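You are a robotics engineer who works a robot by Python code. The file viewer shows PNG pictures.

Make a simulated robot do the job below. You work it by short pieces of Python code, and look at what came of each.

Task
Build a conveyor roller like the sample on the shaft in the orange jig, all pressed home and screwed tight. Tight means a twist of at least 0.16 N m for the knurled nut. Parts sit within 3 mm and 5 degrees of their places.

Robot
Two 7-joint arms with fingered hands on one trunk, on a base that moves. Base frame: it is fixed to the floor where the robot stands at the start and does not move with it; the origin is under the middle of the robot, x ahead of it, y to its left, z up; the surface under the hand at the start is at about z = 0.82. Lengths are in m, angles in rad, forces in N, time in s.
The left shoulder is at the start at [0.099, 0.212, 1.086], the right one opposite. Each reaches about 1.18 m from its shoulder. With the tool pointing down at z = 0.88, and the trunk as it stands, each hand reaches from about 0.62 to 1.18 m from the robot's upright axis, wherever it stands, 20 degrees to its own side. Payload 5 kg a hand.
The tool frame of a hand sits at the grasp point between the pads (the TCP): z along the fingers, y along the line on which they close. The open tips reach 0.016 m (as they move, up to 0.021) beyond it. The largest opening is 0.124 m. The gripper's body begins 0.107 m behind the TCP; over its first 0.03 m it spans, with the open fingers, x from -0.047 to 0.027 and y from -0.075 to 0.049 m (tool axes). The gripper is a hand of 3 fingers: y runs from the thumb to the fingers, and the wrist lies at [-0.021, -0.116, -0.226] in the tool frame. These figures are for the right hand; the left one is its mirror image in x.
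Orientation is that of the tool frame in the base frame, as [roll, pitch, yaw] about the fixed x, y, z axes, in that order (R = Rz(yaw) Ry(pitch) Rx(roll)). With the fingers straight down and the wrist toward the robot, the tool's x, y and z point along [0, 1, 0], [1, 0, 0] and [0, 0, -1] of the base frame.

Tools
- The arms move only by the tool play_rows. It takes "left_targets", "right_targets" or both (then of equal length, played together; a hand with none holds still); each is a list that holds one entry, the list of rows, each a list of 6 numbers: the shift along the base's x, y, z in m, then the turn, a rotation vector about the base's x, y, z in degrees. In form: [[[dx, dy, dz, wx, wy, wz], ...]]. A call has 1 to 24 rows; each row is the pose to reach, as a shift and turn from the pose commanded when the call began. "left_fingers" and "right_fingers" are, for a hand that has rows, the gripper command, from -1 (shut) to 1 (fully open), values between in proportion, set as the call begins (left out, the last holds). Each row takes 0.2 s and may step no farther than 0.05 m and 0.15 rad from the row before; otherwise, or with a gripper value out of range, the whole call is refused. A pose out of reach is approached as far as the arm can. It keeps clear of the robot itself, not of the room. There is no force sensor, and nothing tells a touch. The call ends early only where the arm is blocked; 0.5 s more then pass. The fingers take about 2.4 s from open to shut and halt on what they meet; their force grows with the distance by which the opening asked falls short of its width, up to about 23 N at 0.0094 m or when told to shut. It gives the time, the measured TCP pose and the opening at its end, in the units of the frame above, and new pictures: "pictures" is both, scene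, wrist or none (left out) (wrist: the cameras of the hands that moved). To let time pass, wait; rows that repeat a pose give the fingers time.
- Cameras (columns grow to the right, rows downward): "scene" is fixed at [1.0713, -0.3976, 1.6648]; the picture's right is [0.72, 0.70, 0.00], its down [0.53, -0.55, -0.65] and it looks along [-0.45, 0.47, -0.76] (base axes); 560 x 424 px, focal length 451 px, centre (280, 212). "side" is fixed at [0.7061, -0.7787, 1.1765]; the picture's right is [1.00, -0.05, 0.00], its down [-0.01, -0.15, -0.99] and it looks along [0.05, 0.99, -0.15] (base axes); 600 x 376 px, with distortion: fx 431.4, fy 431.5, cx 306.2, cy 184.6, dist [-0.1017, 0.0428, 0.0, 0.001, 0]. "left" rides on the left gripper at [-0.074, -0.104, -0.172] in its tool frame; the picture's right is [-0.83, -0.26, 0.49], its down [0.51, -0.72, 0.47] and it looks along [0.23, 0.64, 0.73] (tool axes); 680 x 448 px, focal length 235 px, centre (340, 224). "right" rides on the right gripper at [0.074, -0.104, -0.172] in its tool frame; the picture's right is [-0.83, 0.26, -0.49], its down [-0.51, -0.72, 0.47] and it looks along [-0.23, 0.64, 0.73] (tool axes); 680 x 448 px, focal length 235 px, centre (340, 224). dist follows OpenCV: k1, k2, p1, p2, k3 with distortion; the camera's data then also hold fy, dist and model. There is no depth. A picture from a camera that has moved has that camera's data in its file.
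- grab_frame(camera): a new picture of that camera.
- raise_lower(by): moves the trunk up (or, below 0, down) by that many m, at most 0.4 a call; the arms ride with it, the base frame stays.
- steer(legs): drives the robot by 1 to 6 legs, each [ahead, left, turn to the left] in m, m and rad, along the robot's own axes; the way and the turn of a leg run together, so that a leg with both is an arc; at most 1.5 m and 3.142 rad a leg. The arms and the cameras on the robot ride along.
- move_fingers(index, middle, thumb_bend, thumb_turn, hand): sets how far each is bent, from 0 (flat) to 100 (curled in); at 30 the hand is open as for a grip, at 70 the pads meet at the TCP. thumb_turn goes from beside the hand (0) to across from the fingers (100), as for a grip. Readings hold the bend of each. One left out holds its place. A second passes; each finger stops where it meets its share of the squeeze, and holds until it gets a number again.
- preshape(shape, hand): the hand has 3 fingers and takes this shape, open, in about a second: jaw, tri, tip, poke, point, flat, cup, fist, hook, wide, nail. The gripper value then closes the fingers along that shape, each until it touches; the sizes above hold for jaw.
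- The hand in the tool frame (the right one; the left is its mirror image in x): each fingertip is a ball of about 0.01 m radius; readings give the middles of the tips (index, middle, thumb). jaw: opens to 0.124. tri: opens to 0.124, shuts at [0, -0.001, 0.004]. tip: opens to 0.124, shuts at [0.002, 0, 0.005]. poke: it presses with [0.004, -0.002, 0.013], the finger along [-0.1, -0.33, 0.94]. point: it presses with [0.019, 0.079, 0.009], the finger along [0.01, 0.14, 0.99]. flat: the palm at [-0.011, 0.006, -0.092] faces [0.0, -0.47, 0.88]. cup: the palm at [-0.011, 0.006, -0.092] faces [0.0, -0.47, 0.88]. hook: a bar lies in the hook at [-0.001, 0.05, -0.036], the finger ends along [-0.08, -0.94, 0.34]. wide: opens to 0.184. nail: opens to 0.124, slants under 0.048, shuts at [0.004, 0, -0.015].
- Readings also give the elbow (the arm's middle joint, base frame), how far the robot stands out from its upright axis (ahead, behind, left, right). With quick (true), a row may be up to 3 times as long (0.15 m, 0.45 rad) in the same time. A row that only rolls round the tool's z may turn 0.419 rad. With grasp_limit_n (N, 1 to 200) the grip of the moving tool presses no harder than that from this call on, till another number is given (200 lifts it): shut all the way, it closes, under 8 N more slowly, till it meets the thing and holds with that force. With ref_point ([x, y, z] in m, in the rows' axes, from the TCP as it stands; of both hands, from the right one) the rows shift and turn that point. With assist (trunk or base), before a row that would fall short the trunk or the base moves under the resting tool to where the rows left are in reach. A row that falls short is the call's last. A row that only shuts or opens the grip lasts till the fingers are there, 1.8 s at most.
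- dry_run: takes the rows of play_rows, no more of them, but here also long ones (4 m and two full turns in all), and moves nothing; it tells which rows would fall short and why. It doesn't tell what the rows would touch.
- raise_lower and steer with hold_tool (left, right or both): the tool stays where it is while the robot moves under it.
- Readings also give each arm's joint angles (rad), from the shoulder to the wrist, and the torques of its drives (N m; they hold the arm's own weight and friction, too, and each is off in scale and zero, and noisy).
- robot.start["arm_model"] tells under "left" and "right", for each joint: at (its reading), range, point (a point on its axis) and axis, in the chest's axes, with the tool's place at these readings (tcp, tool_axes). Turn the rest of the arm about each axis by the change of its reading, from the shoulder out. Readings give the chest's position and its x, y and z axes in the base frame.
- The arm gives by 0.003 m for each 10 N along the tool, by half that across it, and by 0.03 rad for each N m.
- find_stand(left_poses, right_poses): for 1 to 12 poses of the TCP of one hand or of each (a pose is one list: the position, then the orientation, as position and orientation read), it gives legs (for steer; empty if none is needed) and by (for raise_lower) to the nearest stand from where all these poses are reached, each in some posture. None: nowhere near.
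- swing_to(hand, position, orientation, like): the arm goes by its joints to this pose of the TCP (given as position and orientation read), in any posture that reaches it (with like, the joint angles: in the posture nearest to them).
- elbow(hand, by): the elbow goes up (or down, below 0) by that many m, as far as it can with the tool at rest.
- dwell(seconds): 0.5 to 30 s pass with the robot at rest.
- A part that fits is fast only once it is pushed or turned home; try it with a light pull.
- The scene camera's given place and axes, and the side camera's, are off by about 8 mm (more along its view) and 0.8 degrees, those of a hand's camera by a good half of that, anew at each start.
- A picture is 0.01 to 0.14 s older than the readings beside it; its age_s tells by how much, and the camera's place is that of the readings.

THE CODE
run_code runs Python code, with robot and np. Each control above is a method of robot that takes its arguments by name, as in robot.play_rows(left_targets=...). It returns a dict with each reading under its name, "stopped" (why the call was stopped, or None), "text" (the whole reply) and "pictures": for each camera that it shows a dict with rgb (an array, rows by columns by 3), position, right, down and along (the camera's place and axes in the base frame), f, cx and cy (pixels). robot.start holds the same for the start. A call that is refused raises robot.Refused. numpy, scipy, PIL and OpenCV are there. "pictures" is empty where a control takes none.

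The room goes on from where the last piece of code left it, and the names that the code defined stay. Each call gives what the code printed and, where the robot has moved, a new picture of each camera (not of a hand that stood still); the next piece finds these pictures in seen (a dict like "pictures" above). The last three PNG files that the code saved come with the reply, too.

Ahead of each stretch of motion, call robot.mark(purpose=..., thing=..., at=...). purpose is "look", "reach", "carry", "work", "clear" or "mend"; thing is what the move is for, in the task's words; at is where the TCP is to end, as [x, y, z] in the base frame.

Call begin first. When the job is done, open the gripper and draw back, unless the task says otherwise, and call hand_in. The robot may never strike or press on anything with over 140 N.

Request:
begin()

```text
The code runs in /workdir/runs/start0.
time: 0.0
left_position: [0.661, 0.2893, 1.2168]
left_orientation: [-3.141, 0.0, 1.571]
left_gripper_width: 0.1235
left_shape: jaw
left_bend: [30.0, 30.0, 30.0, 97.0]
left_fingertips: [[-0.0085, 0.0717, 0.0036], [0.0162, 0.0702, 0.0046], [-0.0002, -0.0723, 0.0021]]
left_joint angles: [2.204, 0.913, -0.691, 1.943, 1.316, -2.011, 0.803]
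left_joint torques: [28.31, -1.38, 12.89, -3.09, -0.72, 1.31, 0.3]
left_elbow: [0.4106, 0.5768, 1.1124]
right_position: [0.6892, -0.3069, 1.1696]
right_orientation: [3.141, -0.001, 1.571]
right_gripper_width: 0.1236
right_shape: jaw
right_bend: [30.0, 30.0, 30.0, 97.0]
right_fingertips: [[0.0082, 0.0709, 0.0038], [-0.0159, 0.0715, 0.0055], [0.0006, -0.0719, 0.0012]]
right_joint angles: [2.08, 0.939, -0.658, 1.946, -1.897, 1.941, -2.398]
right_joint torques: [31.87, 1.64, 11.87, -2.55, -1.12, -1.42, -0.32]
right_elbow: [0.4007, -0.5856, 1.0806]
trunk travel left (down, up): [-0.275, 0.288]
robot x, y, heading: [-0.0005, 0.0021, -0.0]
stands out: [0.785, 0.297, 0.673, 0.682]
chest position: [0.0833, 0.0001, 1.0985]
chest axes: [[0.8074, 0.0, -0.59], [0.0, 1.0, 0.0], [0.59, 0.0, 0.8074]]
at 0 s; pictures: scene, right, left, side
```

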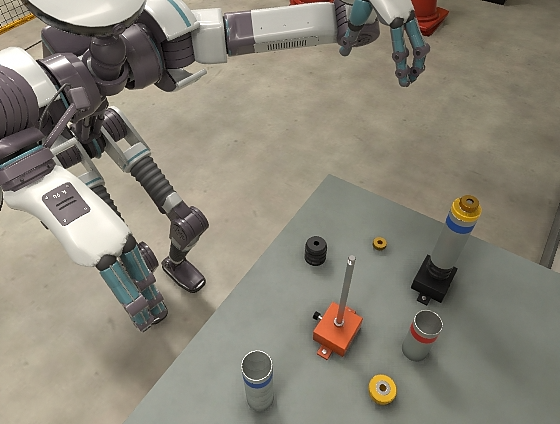

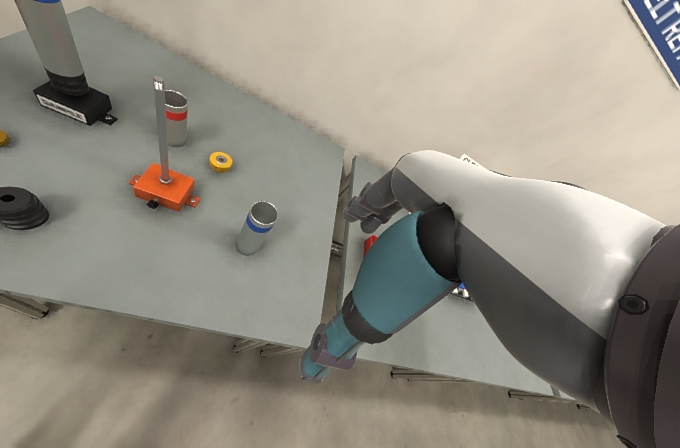

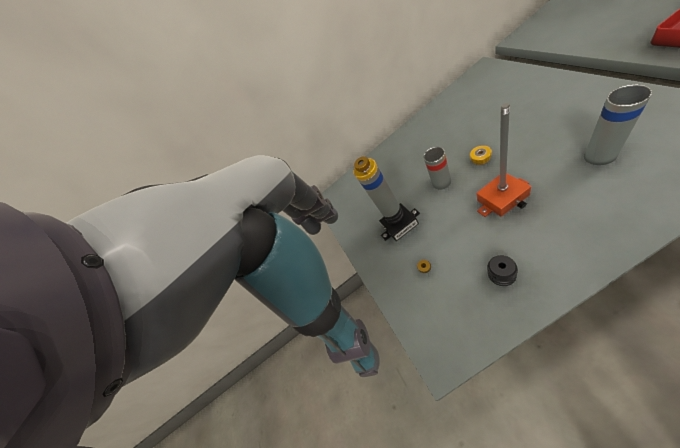

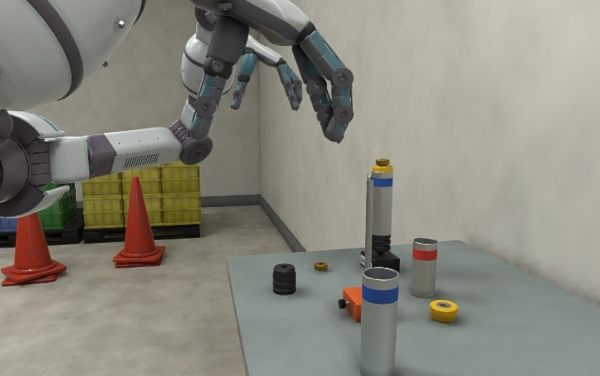

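```python
from PIL import Image
import cv2, json
P=robot.start['pictures']
for k,v in P.items():
    print(k,{a:(b if a!='rgb' else b.shape) for a,b in v.items()})
print(robot.start.keys())
print(robot.start['arm_model'])
def crop(p,box,s,name):
    im=Image.fromarray(p['rgb']).crop(box)
    im=im.resize((im.width*s,im.height*s),Image.BICUBIC); im.save(name); return im
crop(P['scene'],(220,170,520,424),4,'a.png')
crop(P['side'],(250,140,490,376),5,'b.png')
crop(P['left'],(330,70,670,310),4,'c.png')
```

```text
scene {'position': array([ 1.0713, -0.3976,  1.6648]), 'right': array([0.7185, 0.6956, 0.    ]), 'down': array([ 0.5287, -0.5461, -0.6499]), 'along': array([-0.452 ,  0.4669, -0.76  ]), 'f': 451.4, 'cx': 280.0, 'cy': 212.0, 'age_s': 0.106, 'rgb': (424, 560, 3)}
right {'position': array([ 0.5856, -0.2327,  1.341 ]), 'right': array([ 0.2616, -0.8299,  0.4928]), 'down': array([-0.7214, -0.5072, -0.4714]), 'along': array([ 0.6412, -0.2321, -0.7315]), 'f': 235.1, 'cx': 340.0, 'cy': 224.0, 'age_s': 0.026, 'rgb': (448, 680, 3)}
left {'position': array([0.5564, 0.2151, 1.3889]), 'right': array([-0.2635, -0.83  , -0.4915]), 'down': array([-0.7207,  0.5081, -0.4716]), 'along': array([ 0.6412,  0.23  , -0.7322]), 'f': 235.1, 'cx': 340.0, 'cy': 224.0, 'age_s': 0.045, 'rgb': (448, 680, 3)}
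side {'position': array([ 0.7061, -0.7787,  1.1765]), 'right': array([ 0.9988, -0.0499,  0.    ]), 'down': array([-0.0073, -0.147 , -0.9891]), 'along': array([ 0.0493,  0.9879, -0.1472]), 'f': 431.4, 'cx': 306.2, 'cy': 184.6, 'fy': 431.5, 'dist': array([-0.1017,  0.0428,  0.    ,  0.001 ,  0.    ]), 'model': 'radial', 'age_s': 0.082, 'rgb': (376, 600, 3)}
dict_keys(['stopped', 'text', 'time', 'left_position', 'left_orientation', 'left_gripper_width', 'left_shape', 'left_bend', 'left_fingertips', 'left_joint angles', 'left_joint torques', 'left_elbow', 'right_position', 'right_orientation', 'right_gripper_width', 'right_shape', 'right_bend', 'right_fingertips', 'right_joint angles', 'right_joint torques', 'right_elbow', 'trunk travel left (down, up)', 'robot x, y, heading', 'stands out', 'chest position', 'chest axes', 'pictures', 'arm_model'])
{'left': {'at': [2.20453, 0.91298, -0.69185, 1.94308, 1.3165, -2.0101, 0.80303], 'range': [[-1.15192, 2.96706], [-0.40143, 2.56563], [-2.56563, 2.56563], [0.03491, 2.51327], [-2.86234, 2.86234], [-2.00713, 2.00713], [-3.00197, 3.00197]], 'point': [[0.02, 0.1279, 0.0], [0.02, 0.2117, 0.0], [0.0907, 0.3253, 0.052], [0.2539, 0.5763, 0.2062], [0.238, 0.5056, 0.3328], [0.1704, 0.3101, 0.5504], [0.2231, 0.3101, 0.5345]], 'axis': [[0.0, -1.0, 0.0], [-0.5922, 0.0, 0.8058], [-0.4927, -0.7913, -0.3621], [0.8688, -0.4708, -0.1533], [0.225, 0.6512, -0.7248], [-0.2083, -0.6946, -0.6886], [-0.9571, 0.0, 0.2896]], 'slides': [False, False, False, False, False, False, False], 'tcp': [0.397, 0.2888, 0.4367], 'tool_axes': [[0.0, 1.0, 0.0], [0.8073, 0.0, 0.5901], [0.5901, 0.0, -0.8073]]}, 'right': {'at': [2.08078, 0.93881, -0.65851, 1.94569, -1.89752, 1.94011, -2.39738], 'range': [[-1.15192, 2.96706], [-0.40143, 2.56563], [-2.56563, 2.56563], [0.03491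, 2.51327], [-2.86234, 2.86234], [-2.00713, 2.00713], [-3.00197, 3.00197]], 'point': [[0.02, -0.128, 0.0], [0.02, -0.2117, 0.0], [0.094, -0.3275, 0.0414], [0.2683, -0.5848, 0.1714], [0.2653, -0.5177, 0.3008], [0.2211, -0.3279, 0.5293], [0.2738, -0.328, 0.5134]], 'axis': [[0.0, -1.0, 0.0], [0.4881, 0.0, -0.8728], [0.5156, -0.8069, 0.2883], [-0.8557, -0.4672, 0.2226], [-0.147, 0.6319, 0.761], [-0.1954, 0.7356, -0.6486], [0.9573, -0.0006, -0.289]], 'slides': [False, False, False, False, False, False, False], 'tcp': [0.4478, -0.3067, 0.4157], 'tool_axes': [[0.0005, 1.0, -0.0001], [0.8069, -0.0004, 0.5906], [0.5906, -0.0004, -0.8069]]}}
at 0 s; pictures: a.png, b.png, c.png
```

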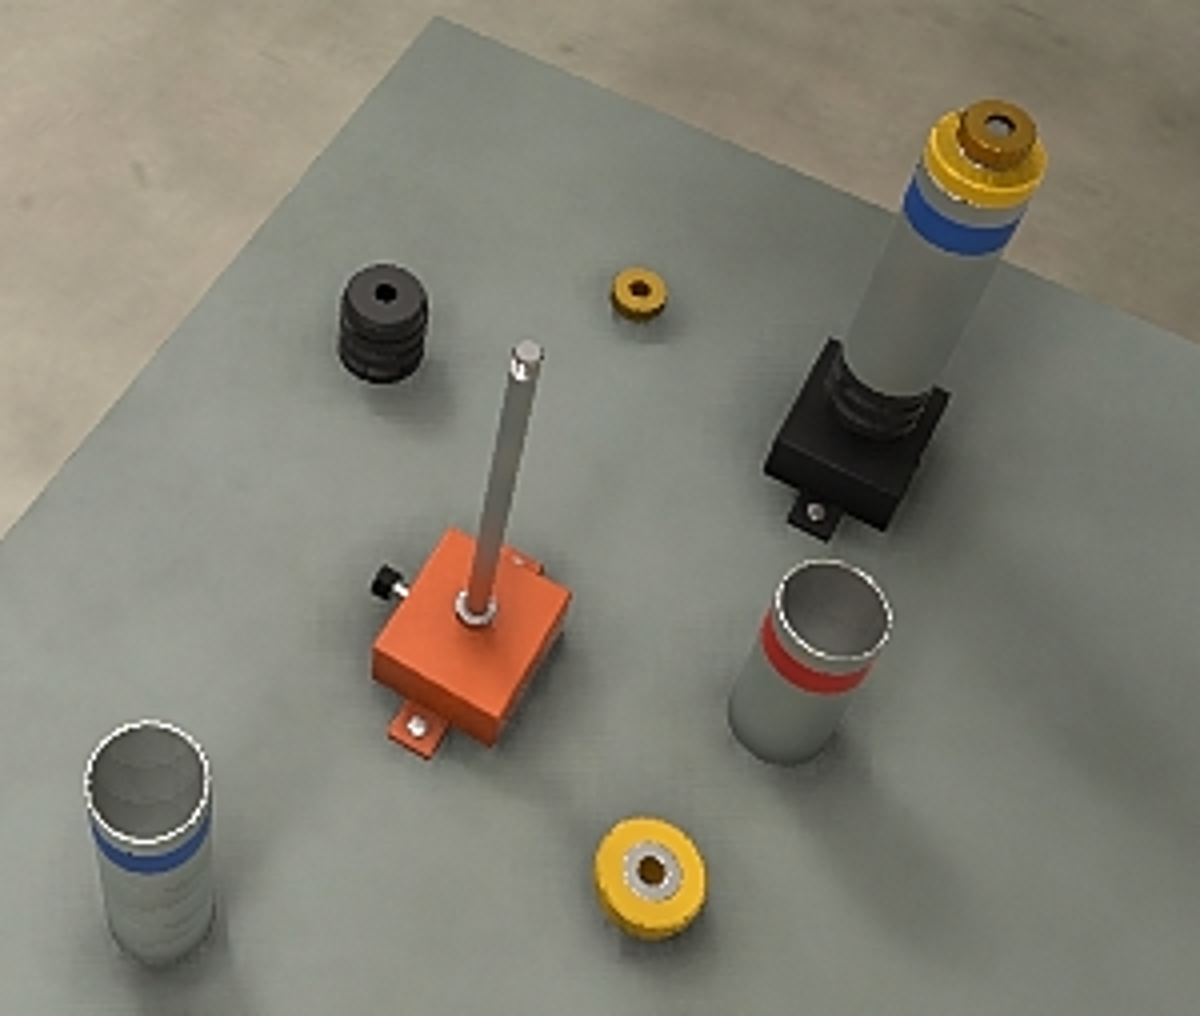

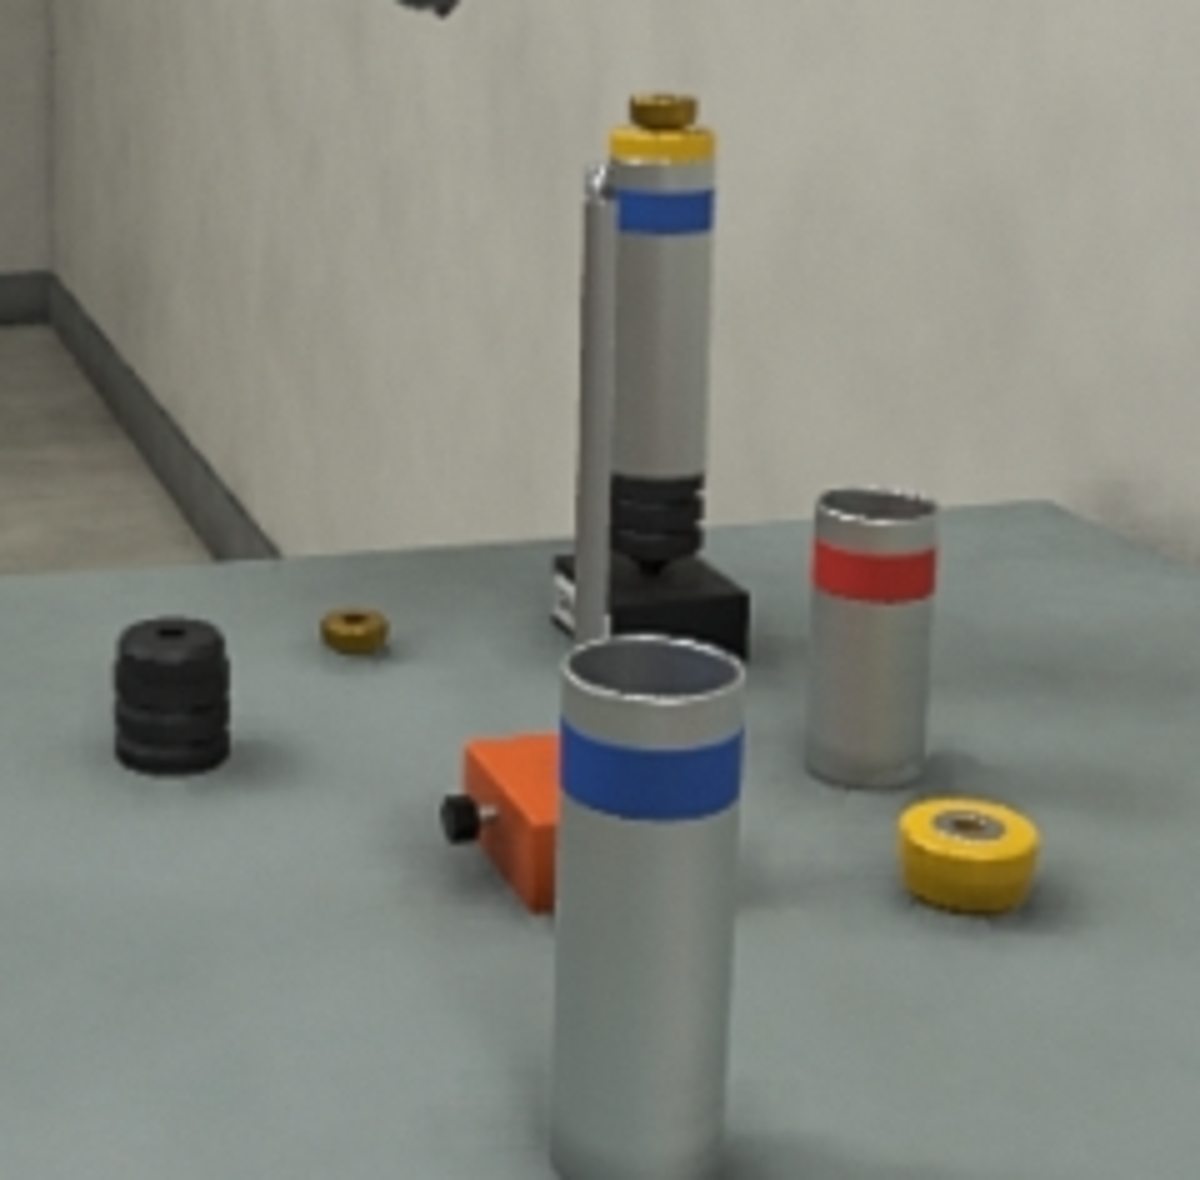

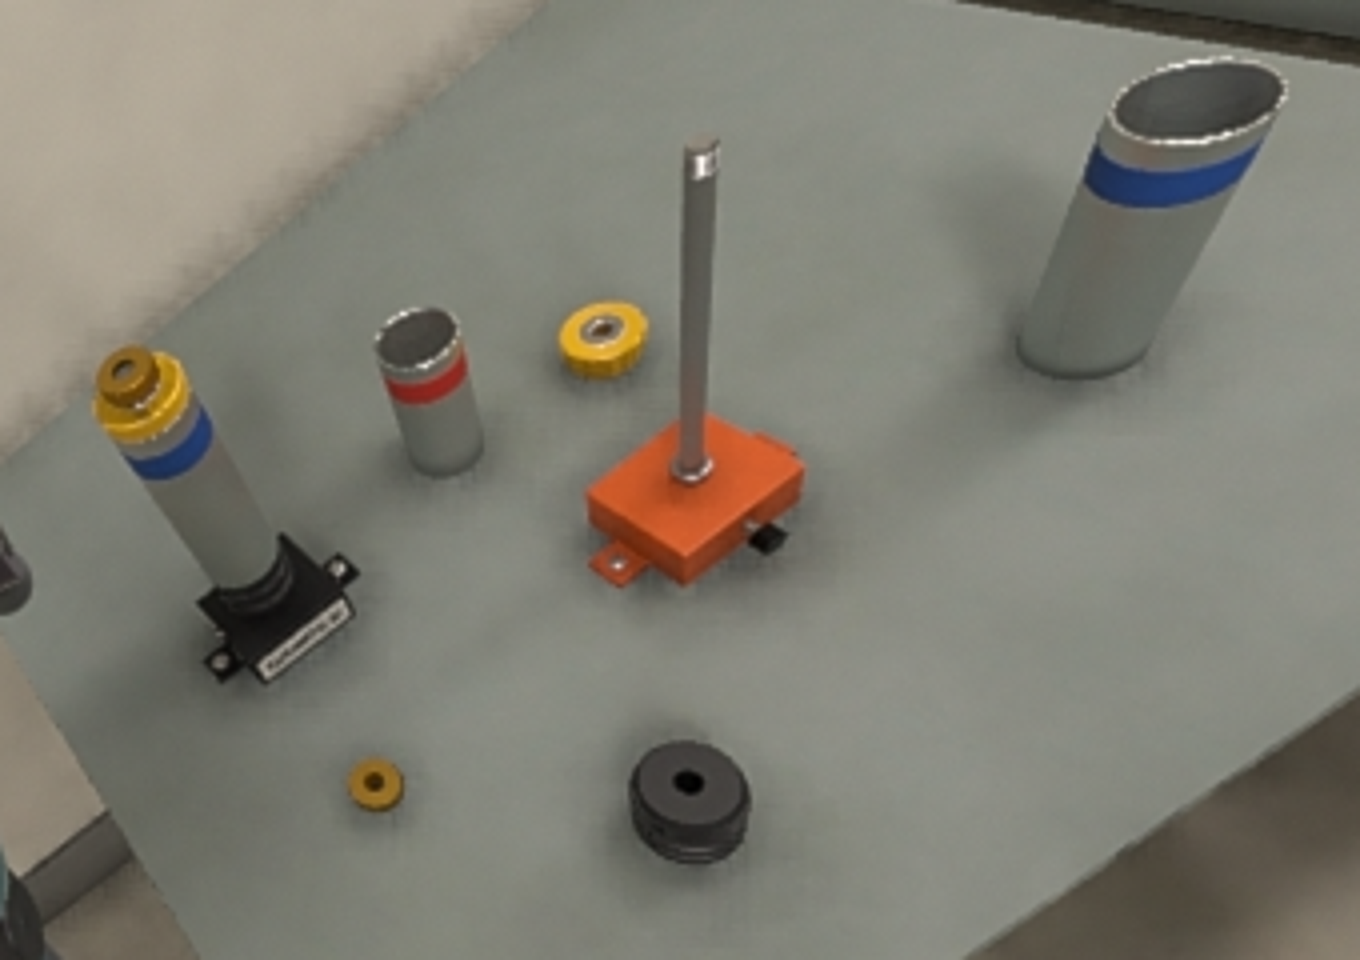

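```python
import time
def avg(cam,n=6):
    fs=[robot.grab_frame(camera=cam) for _ in range(n)]
    ps=[f['pictures'][cam] for f in fs]
    p=dict(ps[-1]); p['rgb']=np.clip(np.mean([q['rgb'].astype(float) for q in ps],0)+0.5,0,255).astype(np.uint8)
    return p,ps,fs
A={}
for c in ['scene','side','left','right']:
    A[c],ps,fs=avg(c)
    print(c,np.abs(ps[0]['rgb'].astype(float)-ps[1]['rgb']).mean(),A[c]['position'],fs[-1].get('time'))
crop(A['right'],(0,0,320,270),4,'a.png')
crop(A['side'],(260,145,410,305),8,'b.png')
crop(A['scene'],(400,180,500,310),9,'c.png')
```

```text
scene 0.8384504155435759 [ 1.0713 -0.3976  1.6648] None
side 0.8287056737588653 [ 0.7061 -0.7787  1.1765] None
left 1.81648393732493 [0.5564 0.2151 1.3889] None
right 12.862916885504202 [ 0.5856 -0.2327  1.341 ] None
at 0 s; pictures: a.png, b.png, c.png
```

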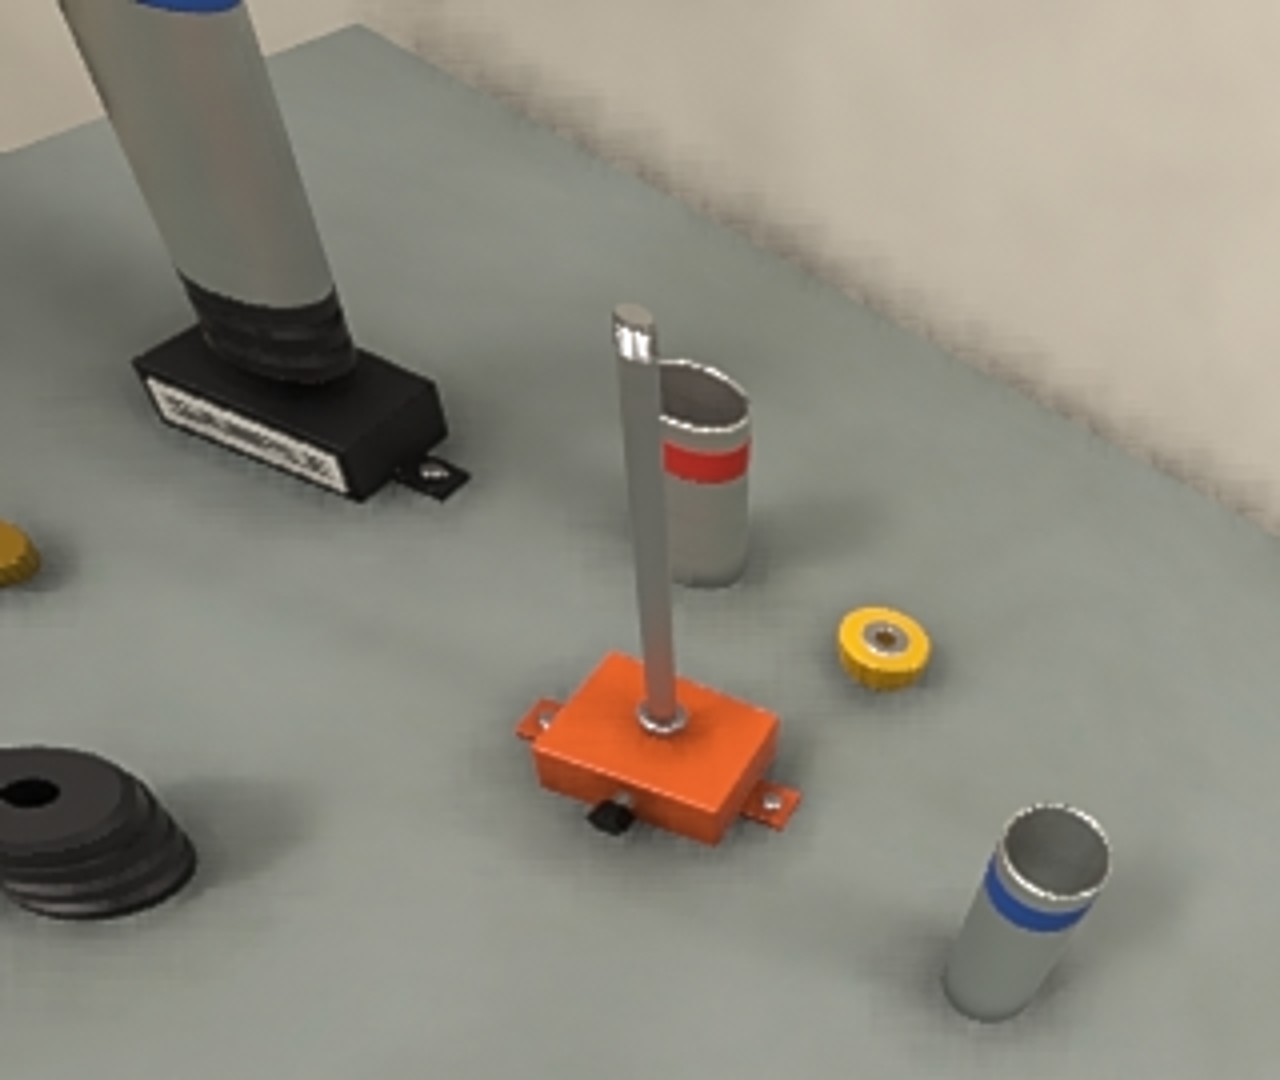

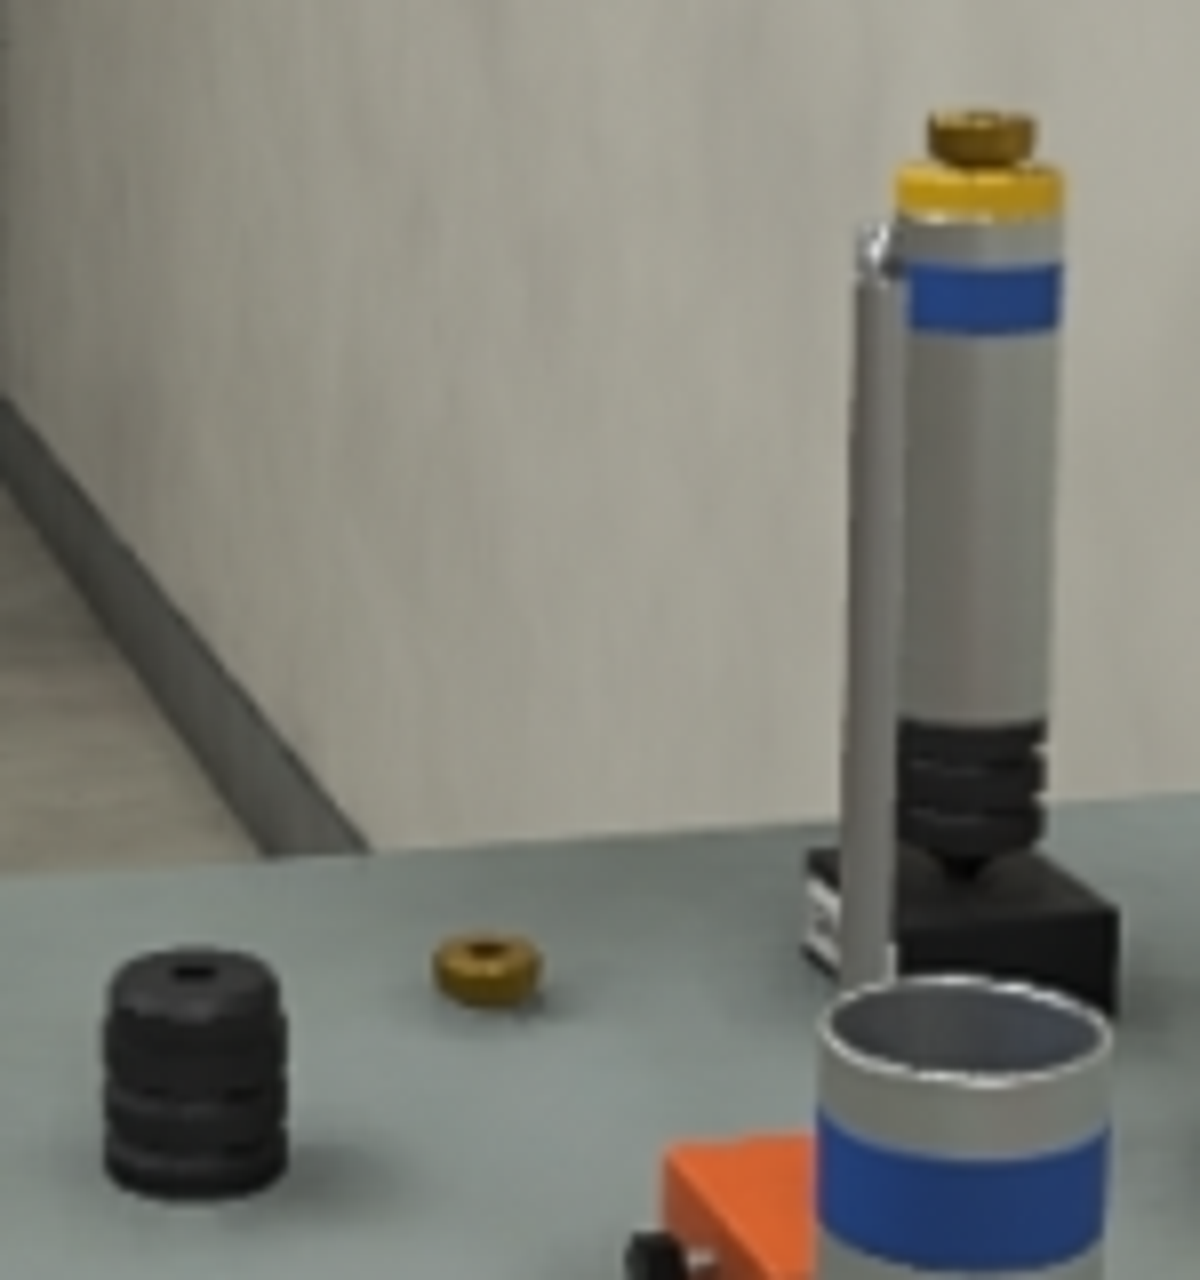

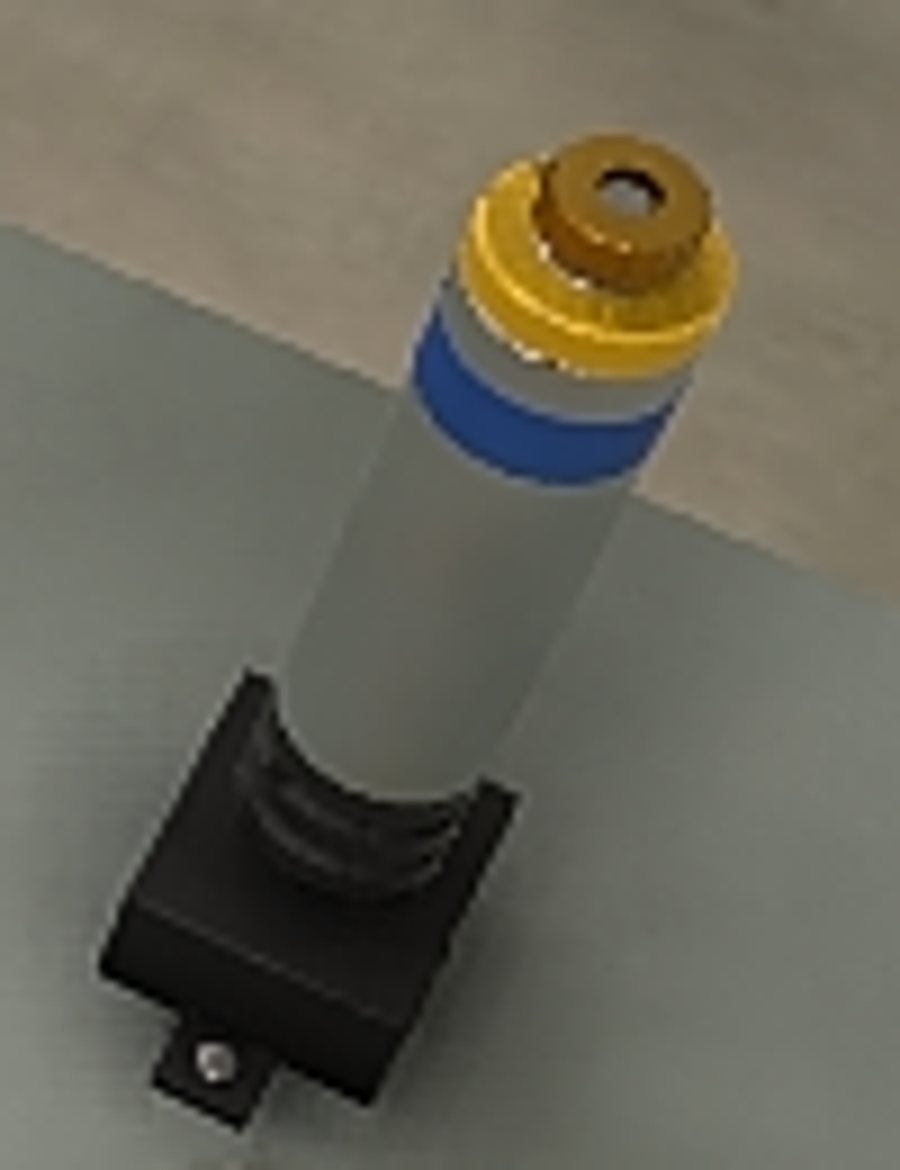

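```python
from scipy.spatial.transform import Rotation as Rot
from scipy.optimize import least_squares
def camR(p): 
    M=np.array([p['right'],p['down'],p['along']]); U,S,Vt=np.linalg.svd(M); return U@Vt
def proj(p,X,d=None):
    X=np.atleast_2d(X); Rm=camR(p); c=np.array(p['position'],float)
    Y=(X-c)@Rm.T
    if d is not None:
        Y=(Y-d[:3])@Rot.from_rotvec(d[3:6]).as_matrix()
    x=Y[:,0]/Y[:,2]; y=Y[:,1]/Y[:,2]
    if 'dist' in p and p['dist'] is not None:
        k1,k2,p1,p2,k3=p['dist']; r2=x*x+y*y; g=1+k1*r2+k2*r2*r2+k3*r2**3
        x,y=x*g+2*p1*x*y+p2*(r2+2*x*x), y*g+p1*(r2+2*y*y)+2*p2*x*y
    return np.stack([p['f']*x+p['cx'],p.get('fy',p['f'])*y+p['cy']],1)
def cv(o,s,D): return {k:(o[0]+v[0]/s,o[1]+v[1]/s) for k,v in D.items()}
obs={}
obs['scene']=cv((220,170),4,dict(shaft=(527,353),pul=(385,292),nut=(639,289),cap=(652,870),blue=(148,782),red=(833,610),samp=(1000,123),jA=(455,529),jB=(571,594),jC=(497,713),jD=(373,648),bN=(417,725),tc=(437,16),sN=(816,511)))
obs['side']=cv((250,140),5,dict(shaft=(599,168),pul=(171,632),nut=(354,617),cap=(968,824),blue=(654,668),red=(877,505),samp=(663,97),tc2=(1050,501),jA=(464,741),jD=(533,825)))
obs['left']=cv((330,70),4,dict(shaft=(702,143),pul=(688,781),nut=(374,781),cap=(603,328),blue=(1198,100),red=(418,339),samp=(124,370),jB=(587,492),jA=(685,552),jD=(804,467),jC=(708,414),bF=(618,564),sN=(338,568)))
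obs['left']['tc']=(437.5,400.5)
obs['right']=cv((0,0),4,dict(shaft=(633,317),pul=(30,792),cap=(884,637),blue=(1054,852),jB=(614,652),jC=(779,716),jD=(714,811),jA=(533,745),bN=(771,802),bF=(546,721),sN=(433,470),tc2=(358,24)))
names=sorted({k for o in obs.values() for k in o}); cams=list(obs)
def res(x,show=False):
    D=x[:24].reshape(4,6); X=dict(zip(names,x[24:].reshape(-1,3))); r=[]
    for i,c in enumerate(cams):
        for k,uv in obs[c].items():
            e=proj(A[c],X[k],D[i])[0]-uv; r+=list(e/0.4)
            if show: print(c,k,e.round(2))
        s=1 if c in('scene','side') else 0.55
        r+=list(D[i,:3]/(np.array([0.004,0.004,0.007])*s))+list(D[i,3:]/(0.008*s))
    for k in ['jB','jC','jD']: r.append((X[k][2]-X['jA'][2])/0.0003)
    r.append((X['tc'][2]-X['tc2'][2])/0.0003); r.append((X['tc'][2]-0.82)/0.005)
    return np.array(r)
x0=np.r_[np.zeros(24),np.tile([0.8,0,0.85],len(names))]
s=least_squares(res,x0,loss='soft_l1'); res(s.x,True)
DC=dict(zip(cams,s.x[:24].reshape(4,6))); X0=dict(zip(names,s.x[24:].reshape(-1,3)))
np.set_printoptions(precision=4,suppress=True,linewidth=150)
for k in DC: print(k,DC[k])
for k in X0: print(k,X0[k])
```

```text
scene shaft [ 0.09 -0.03]
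scene pul [0.34 0.06]
scene nut [ 0.3  -0.12]
scene cap [ 0.11 -0.01]
scene blue [-0.3  -0.08]
scene red [ 0.02 -0.03]
scene samp [-0.04  0.15]
scene jA [-0.49 -0.05]
scene jB [ 0.05 -0.04]
scene jC [-0.25  0.34]
scene jD [ 0.45 -0.6 ]
scene bN [-0.06  0.07]
scene tc [-0.68  0.17]
scene sN [ 0.16 -0.05]
side shaft [ 0.26 -0.14]
side pul [-0.04 -0.11]
side nut [0.03 0.04]
side cap [-0.1  -0.09]
side blue [-0.3   0.12]
side red [-0.11  0.14]
side samp [-0.09 -0.1 ]
side tc2 [-0.24 -0.  ]
side jA [0.79 0.35]
side jD [ 0.21 -0.13]
left shaft [ 0.09 -0.02]
left pul [0.27 0.38]
left nut [0.31 0.06]
left cap [-0.01  0.17]
left blue [-0.21  0.06]
left red [-0.06 -0.2 ]
left samp [-0.1  0. ]
left jB [ 0.1  -0.17]
left jA [-0.14  0.71]
left jD [ 0.51 -0.43]
left jC [-2.63 -1.12]
left bF [0.04 0.07]
left sN [ 0.12 -0.1 ]
left tc [-0.28 -0.01]
right shaft [-0.16  0.18]
right pul [ 0.08 -0.11]
right cap [0.3  0.09]
right blue [ 0.64 -0.53]
right jB [-0.08 -0.03]
right jC [-1.37  0.65]
right jD [-0.08  0.18]
right jA [-0.   -0.06]
right bN [-0.06 -0.07]
right bF [ 0.03 -0.06]
right sN [-0.07  0.12]
right tc2 [ 0.18 -0.15]
scene [-0.0003 -0.0113 -0.0016  0.008   0.0024  0.005 ]
side [ 0.003   0.0018  0.0112  0.0023 -0.0015 -0.0022]
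left [-0.0005 -0.0011 -0.0049  0.0025 -0.0011 -0.0033]
right [-0.0002  0.0015  0.0042 -0.0038  0.0034 -0.0002]
bF [0.8488 0.0395 0.8262]
bN [ 0.8688 -0.0634  0.8269]
blue [ 0.8387 -0.2107  0.9675]
cap [ 0.9947 -0.0493  0.8457]
jA [0.8206 0.0196 0.8538]
jB [0.8865 0.032  0.8538]
jC [ 0.8988 -0.0436  0.8538]
jD [ 0.8339 -0.0567  0.8537]
nut [0.7934 0.2264 0.8352]
pul [0.7057 0.0991 0.8732]
red [0.9933 0.0656 0.9331]
sN [0.9459 0.1744 0.8284]
samp [0.9361 0.2249 1.0863]
shaft [ 0.86   -0.0132  1.0819]
tc [0.552  0.3324 0.8179]
tc2 [1.2389 0.4686 0.8179]
at 0 s; pictures: none, as the robot has not moved
```

```python
from PIL import ImageDraw
def circ(c,r,n=90,ax=None):
    t=np.linspace(0,2*np.pi,n)
    if ax is None: a,b=np.array([1,0,0.]),np.array([0,1,0.])
    else:
        a=np.cross([0,1,0.],ax); a/=np.linalg.norm(a); b=np.cross(ax,a)
    return np.array(c)+r*(np.outer(np.cos(t),a)+np.outer(np.sin(t),b))
def tile(p,d,ctr,half,size,curves=(),gam=1.0,pts=()):
    uv=proj(p,ctr,d)[0]; 
    dist=(np.array(ctr)-p['position'])@p['along']; h=half*p['f']/dist
    box=(uv[0]-h,uv[1]-h,uv[0]+h,uv[1]+h); s=size/(2*h)
    rgb=(255*(p['rgb']/255.)**gam).astype(np.uint8)
    im=Image.fromarray(rgb).transform((size,size),Image.EXTENT,box,Image.BICUBIC)
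    dr=ImageDraw.Draw(im)
    for cu in curves:
        q=(proj(p,cu,d)-box[:2])*s
        for a in q: dr.ellipse([a[0]-0.8,a[1]-0.8,a[0]+0.8,a[1]+0.8],fill=(0,255,0))
    for X in pts:
        a=((proj(p,X,d)-box[:2])*s)[0]; dr.line([a[0]-6,a[1],a[0]+6,a[1]],fill=(255,0,0)); dr.line([a[0],a[1]-6,a[0],a[1]+6],fill=(255,0,0))
    return im
def sheet(ims,nc,name):
    w,h=ims[0].size; nr=(len(ims)+nc-1)//nc; S=Image.new('RGB',(w*nc,h*nr))
    for i,im in enumerate(ims): S.paste(im,(i%nc*w,i//nc*h))
    S.save(name)
zt=0.819
def cyl(k,L): return [circ([X0[k][0],X0[k][1],z],r,40) for z,r in L]
ims=[]
for k,L,half in [('pul',[(zt,0.025),(zt+0.04,0.025),(0.8732,0.0225)],0.05),('cap',[(zt,0.0225),(0.8457,0.026)],0.04),('nut',[(zt,0.016),(0.8352,0.016)],0.03)]:
    for c in ['scene','side','left']:
        ims.append(tile(A[c],DC[c],[X0[k][0],X0[k][1],(zt+X0[k][2])/2],half,460,cyl(k,L),0.7))
sheet(ims,3,'a.png')
ims=[]
for k,L,half in [('pul',[],0.05),('cap',[],0.04),('nut',[],0.03)]:
    for c in ['scene','side','left']:
        ims.append(tile(A[c],DC[c],[X0[k][0],X0[k][1],(zt+X0[k][2])/2],half,460,cyl(k,L),0.6))
sheet(ims,3,'b.png')
```

```text
at 0 s; pictures: a.png, b.png
```

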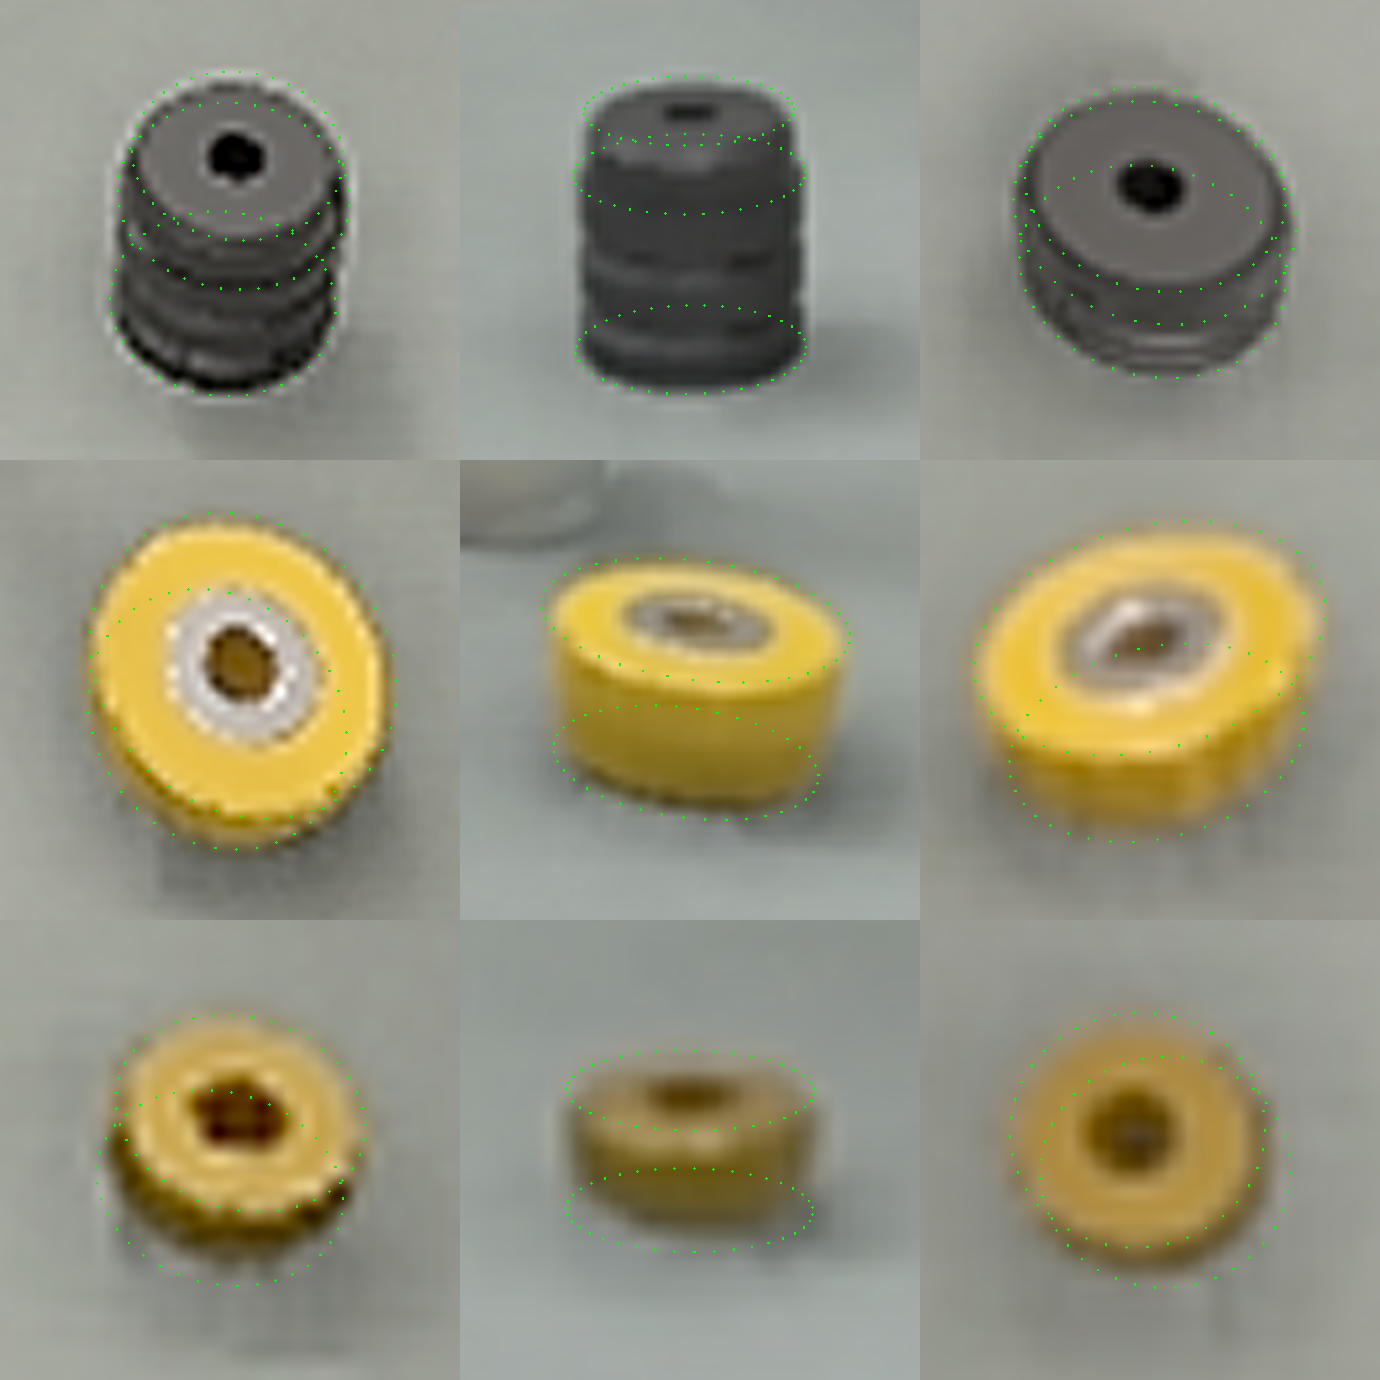

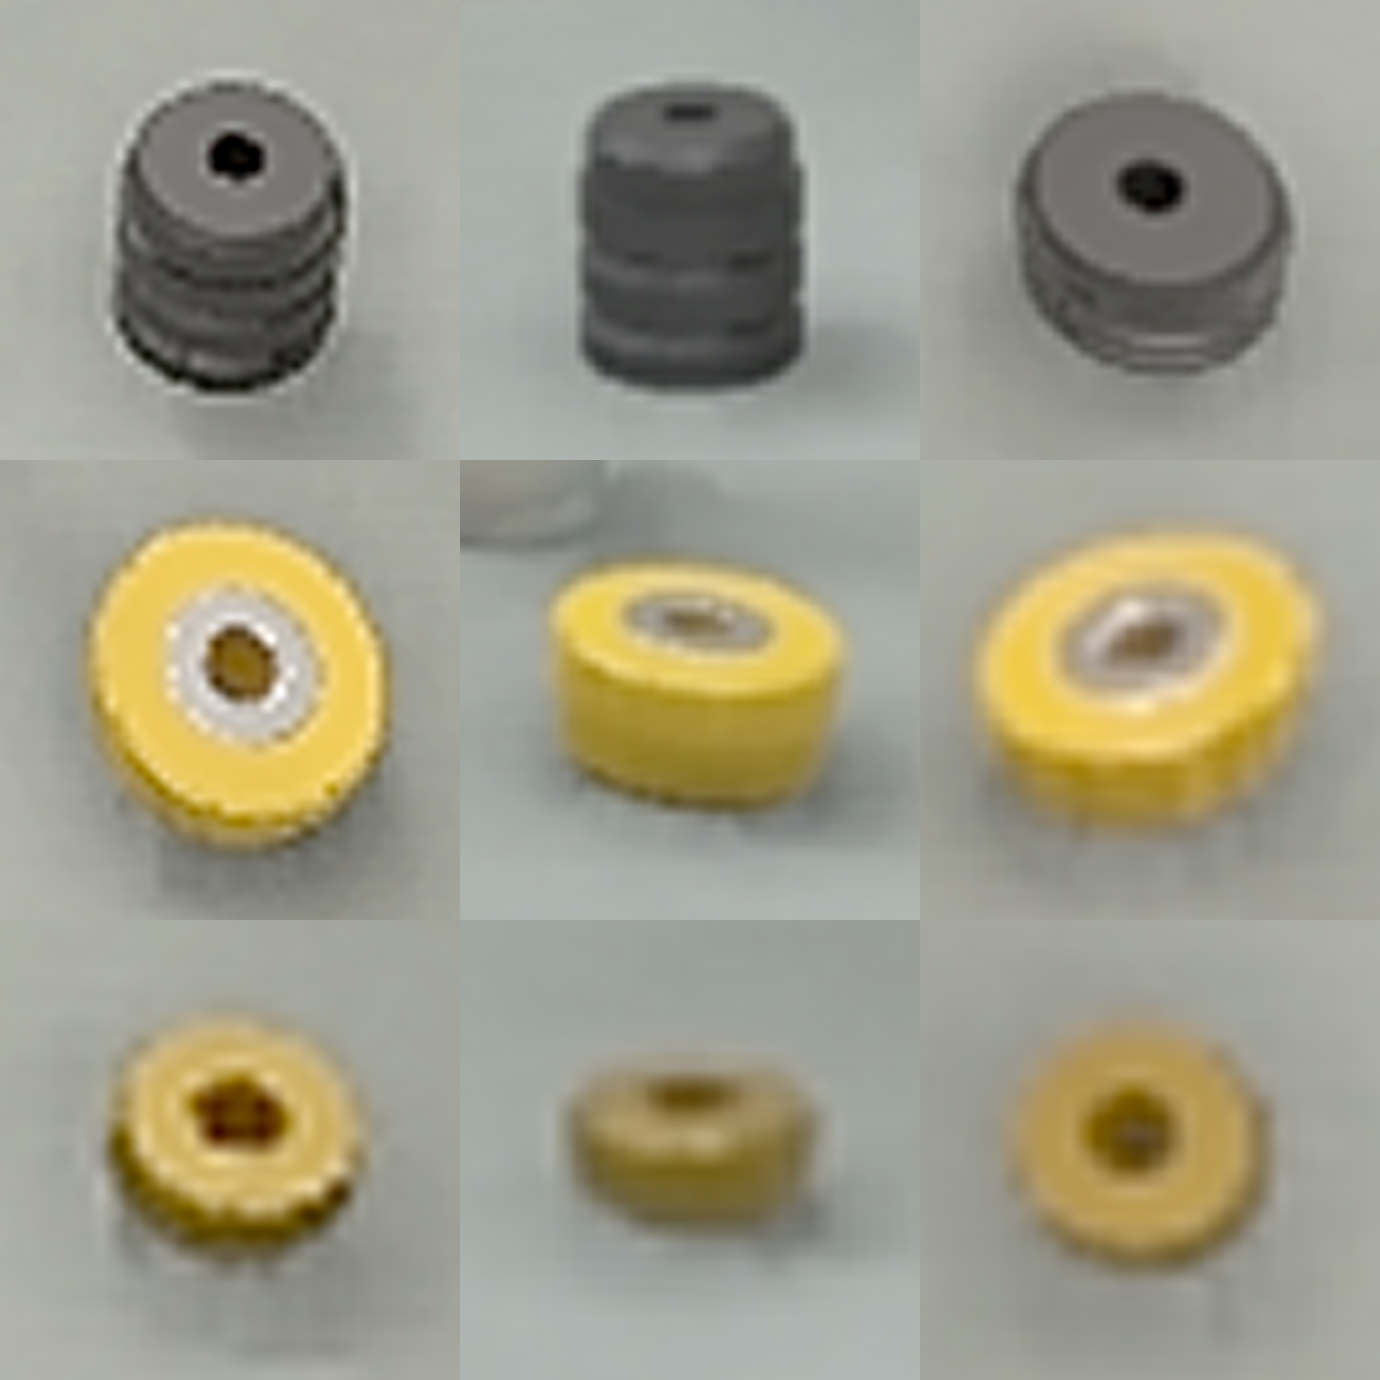

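```python
zt=0.820
def zat(p,d,xy,uv):
    f=lambda z: proj(p,[xy[0],xy[1],z[0]],d)[0][1]-uv
    return least_squares(f,[0.95]).x[0]
S=X0['samp']; 
v=S[:2]-A['side']['position'][:2]; v/=np.linalg.norm(v); fr=S[:2]-0.025*v
for nm,Y in [('captop',176),('tubetop',217),('band top',266),('band bot',334),('tube bot',725),('pul bot',855)]:
    print(nm,zat(A['side'],DC['side'],fr,145+Y/8))
ims=[]
L=[(0.862,0.025),(0.902,0.025),(1.052,0.025),(1.066,0.025),(1.072,0.016),(1.086,0.016)]
for c in ['scene','side','left','right']:
    ims.append(tile(A[c],DC[c],[S[0],S[1],0.96],0.15,700,cyl('samp',L),0.6))
sheet(ims,2,'a.png')
ims=[]
for c in ['scene','side','left','right']:
    ims.append(tile(A[c],DC[c],[*X0['blue'][:2],0.9],0.12,460,cyl('blue',[(zt,0.025),(0.9675,0.025)]),0.8))
for c in ['scene','side','left','right']:
    ims.append(tile(A[c],DC[c],[*X0['shaft'][:2],1.075],0.03,460,cyl('shaft',[(1.082,0.006),(1.066,0.006)]),0.8))
for c in ['scene','side','left','right']:
    ims.append(tile(A[c],DC[c],[*X0['shaft'][:2],0.86],0.03,460,cyl('shaft',[(0.854,0.01),(0.86,0.01)]),0.8))
sheet(ims,4,'b.png')
```

```text
captop 1.0707866629493161
tubetop 1.0590032515170713
band top 1.044870240704817
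band bot 1.0251625304187282
tube bot 0.9094353938492248
pul bot 0.8699237764750641
at 0 s; pictures: a.png, b.png
```

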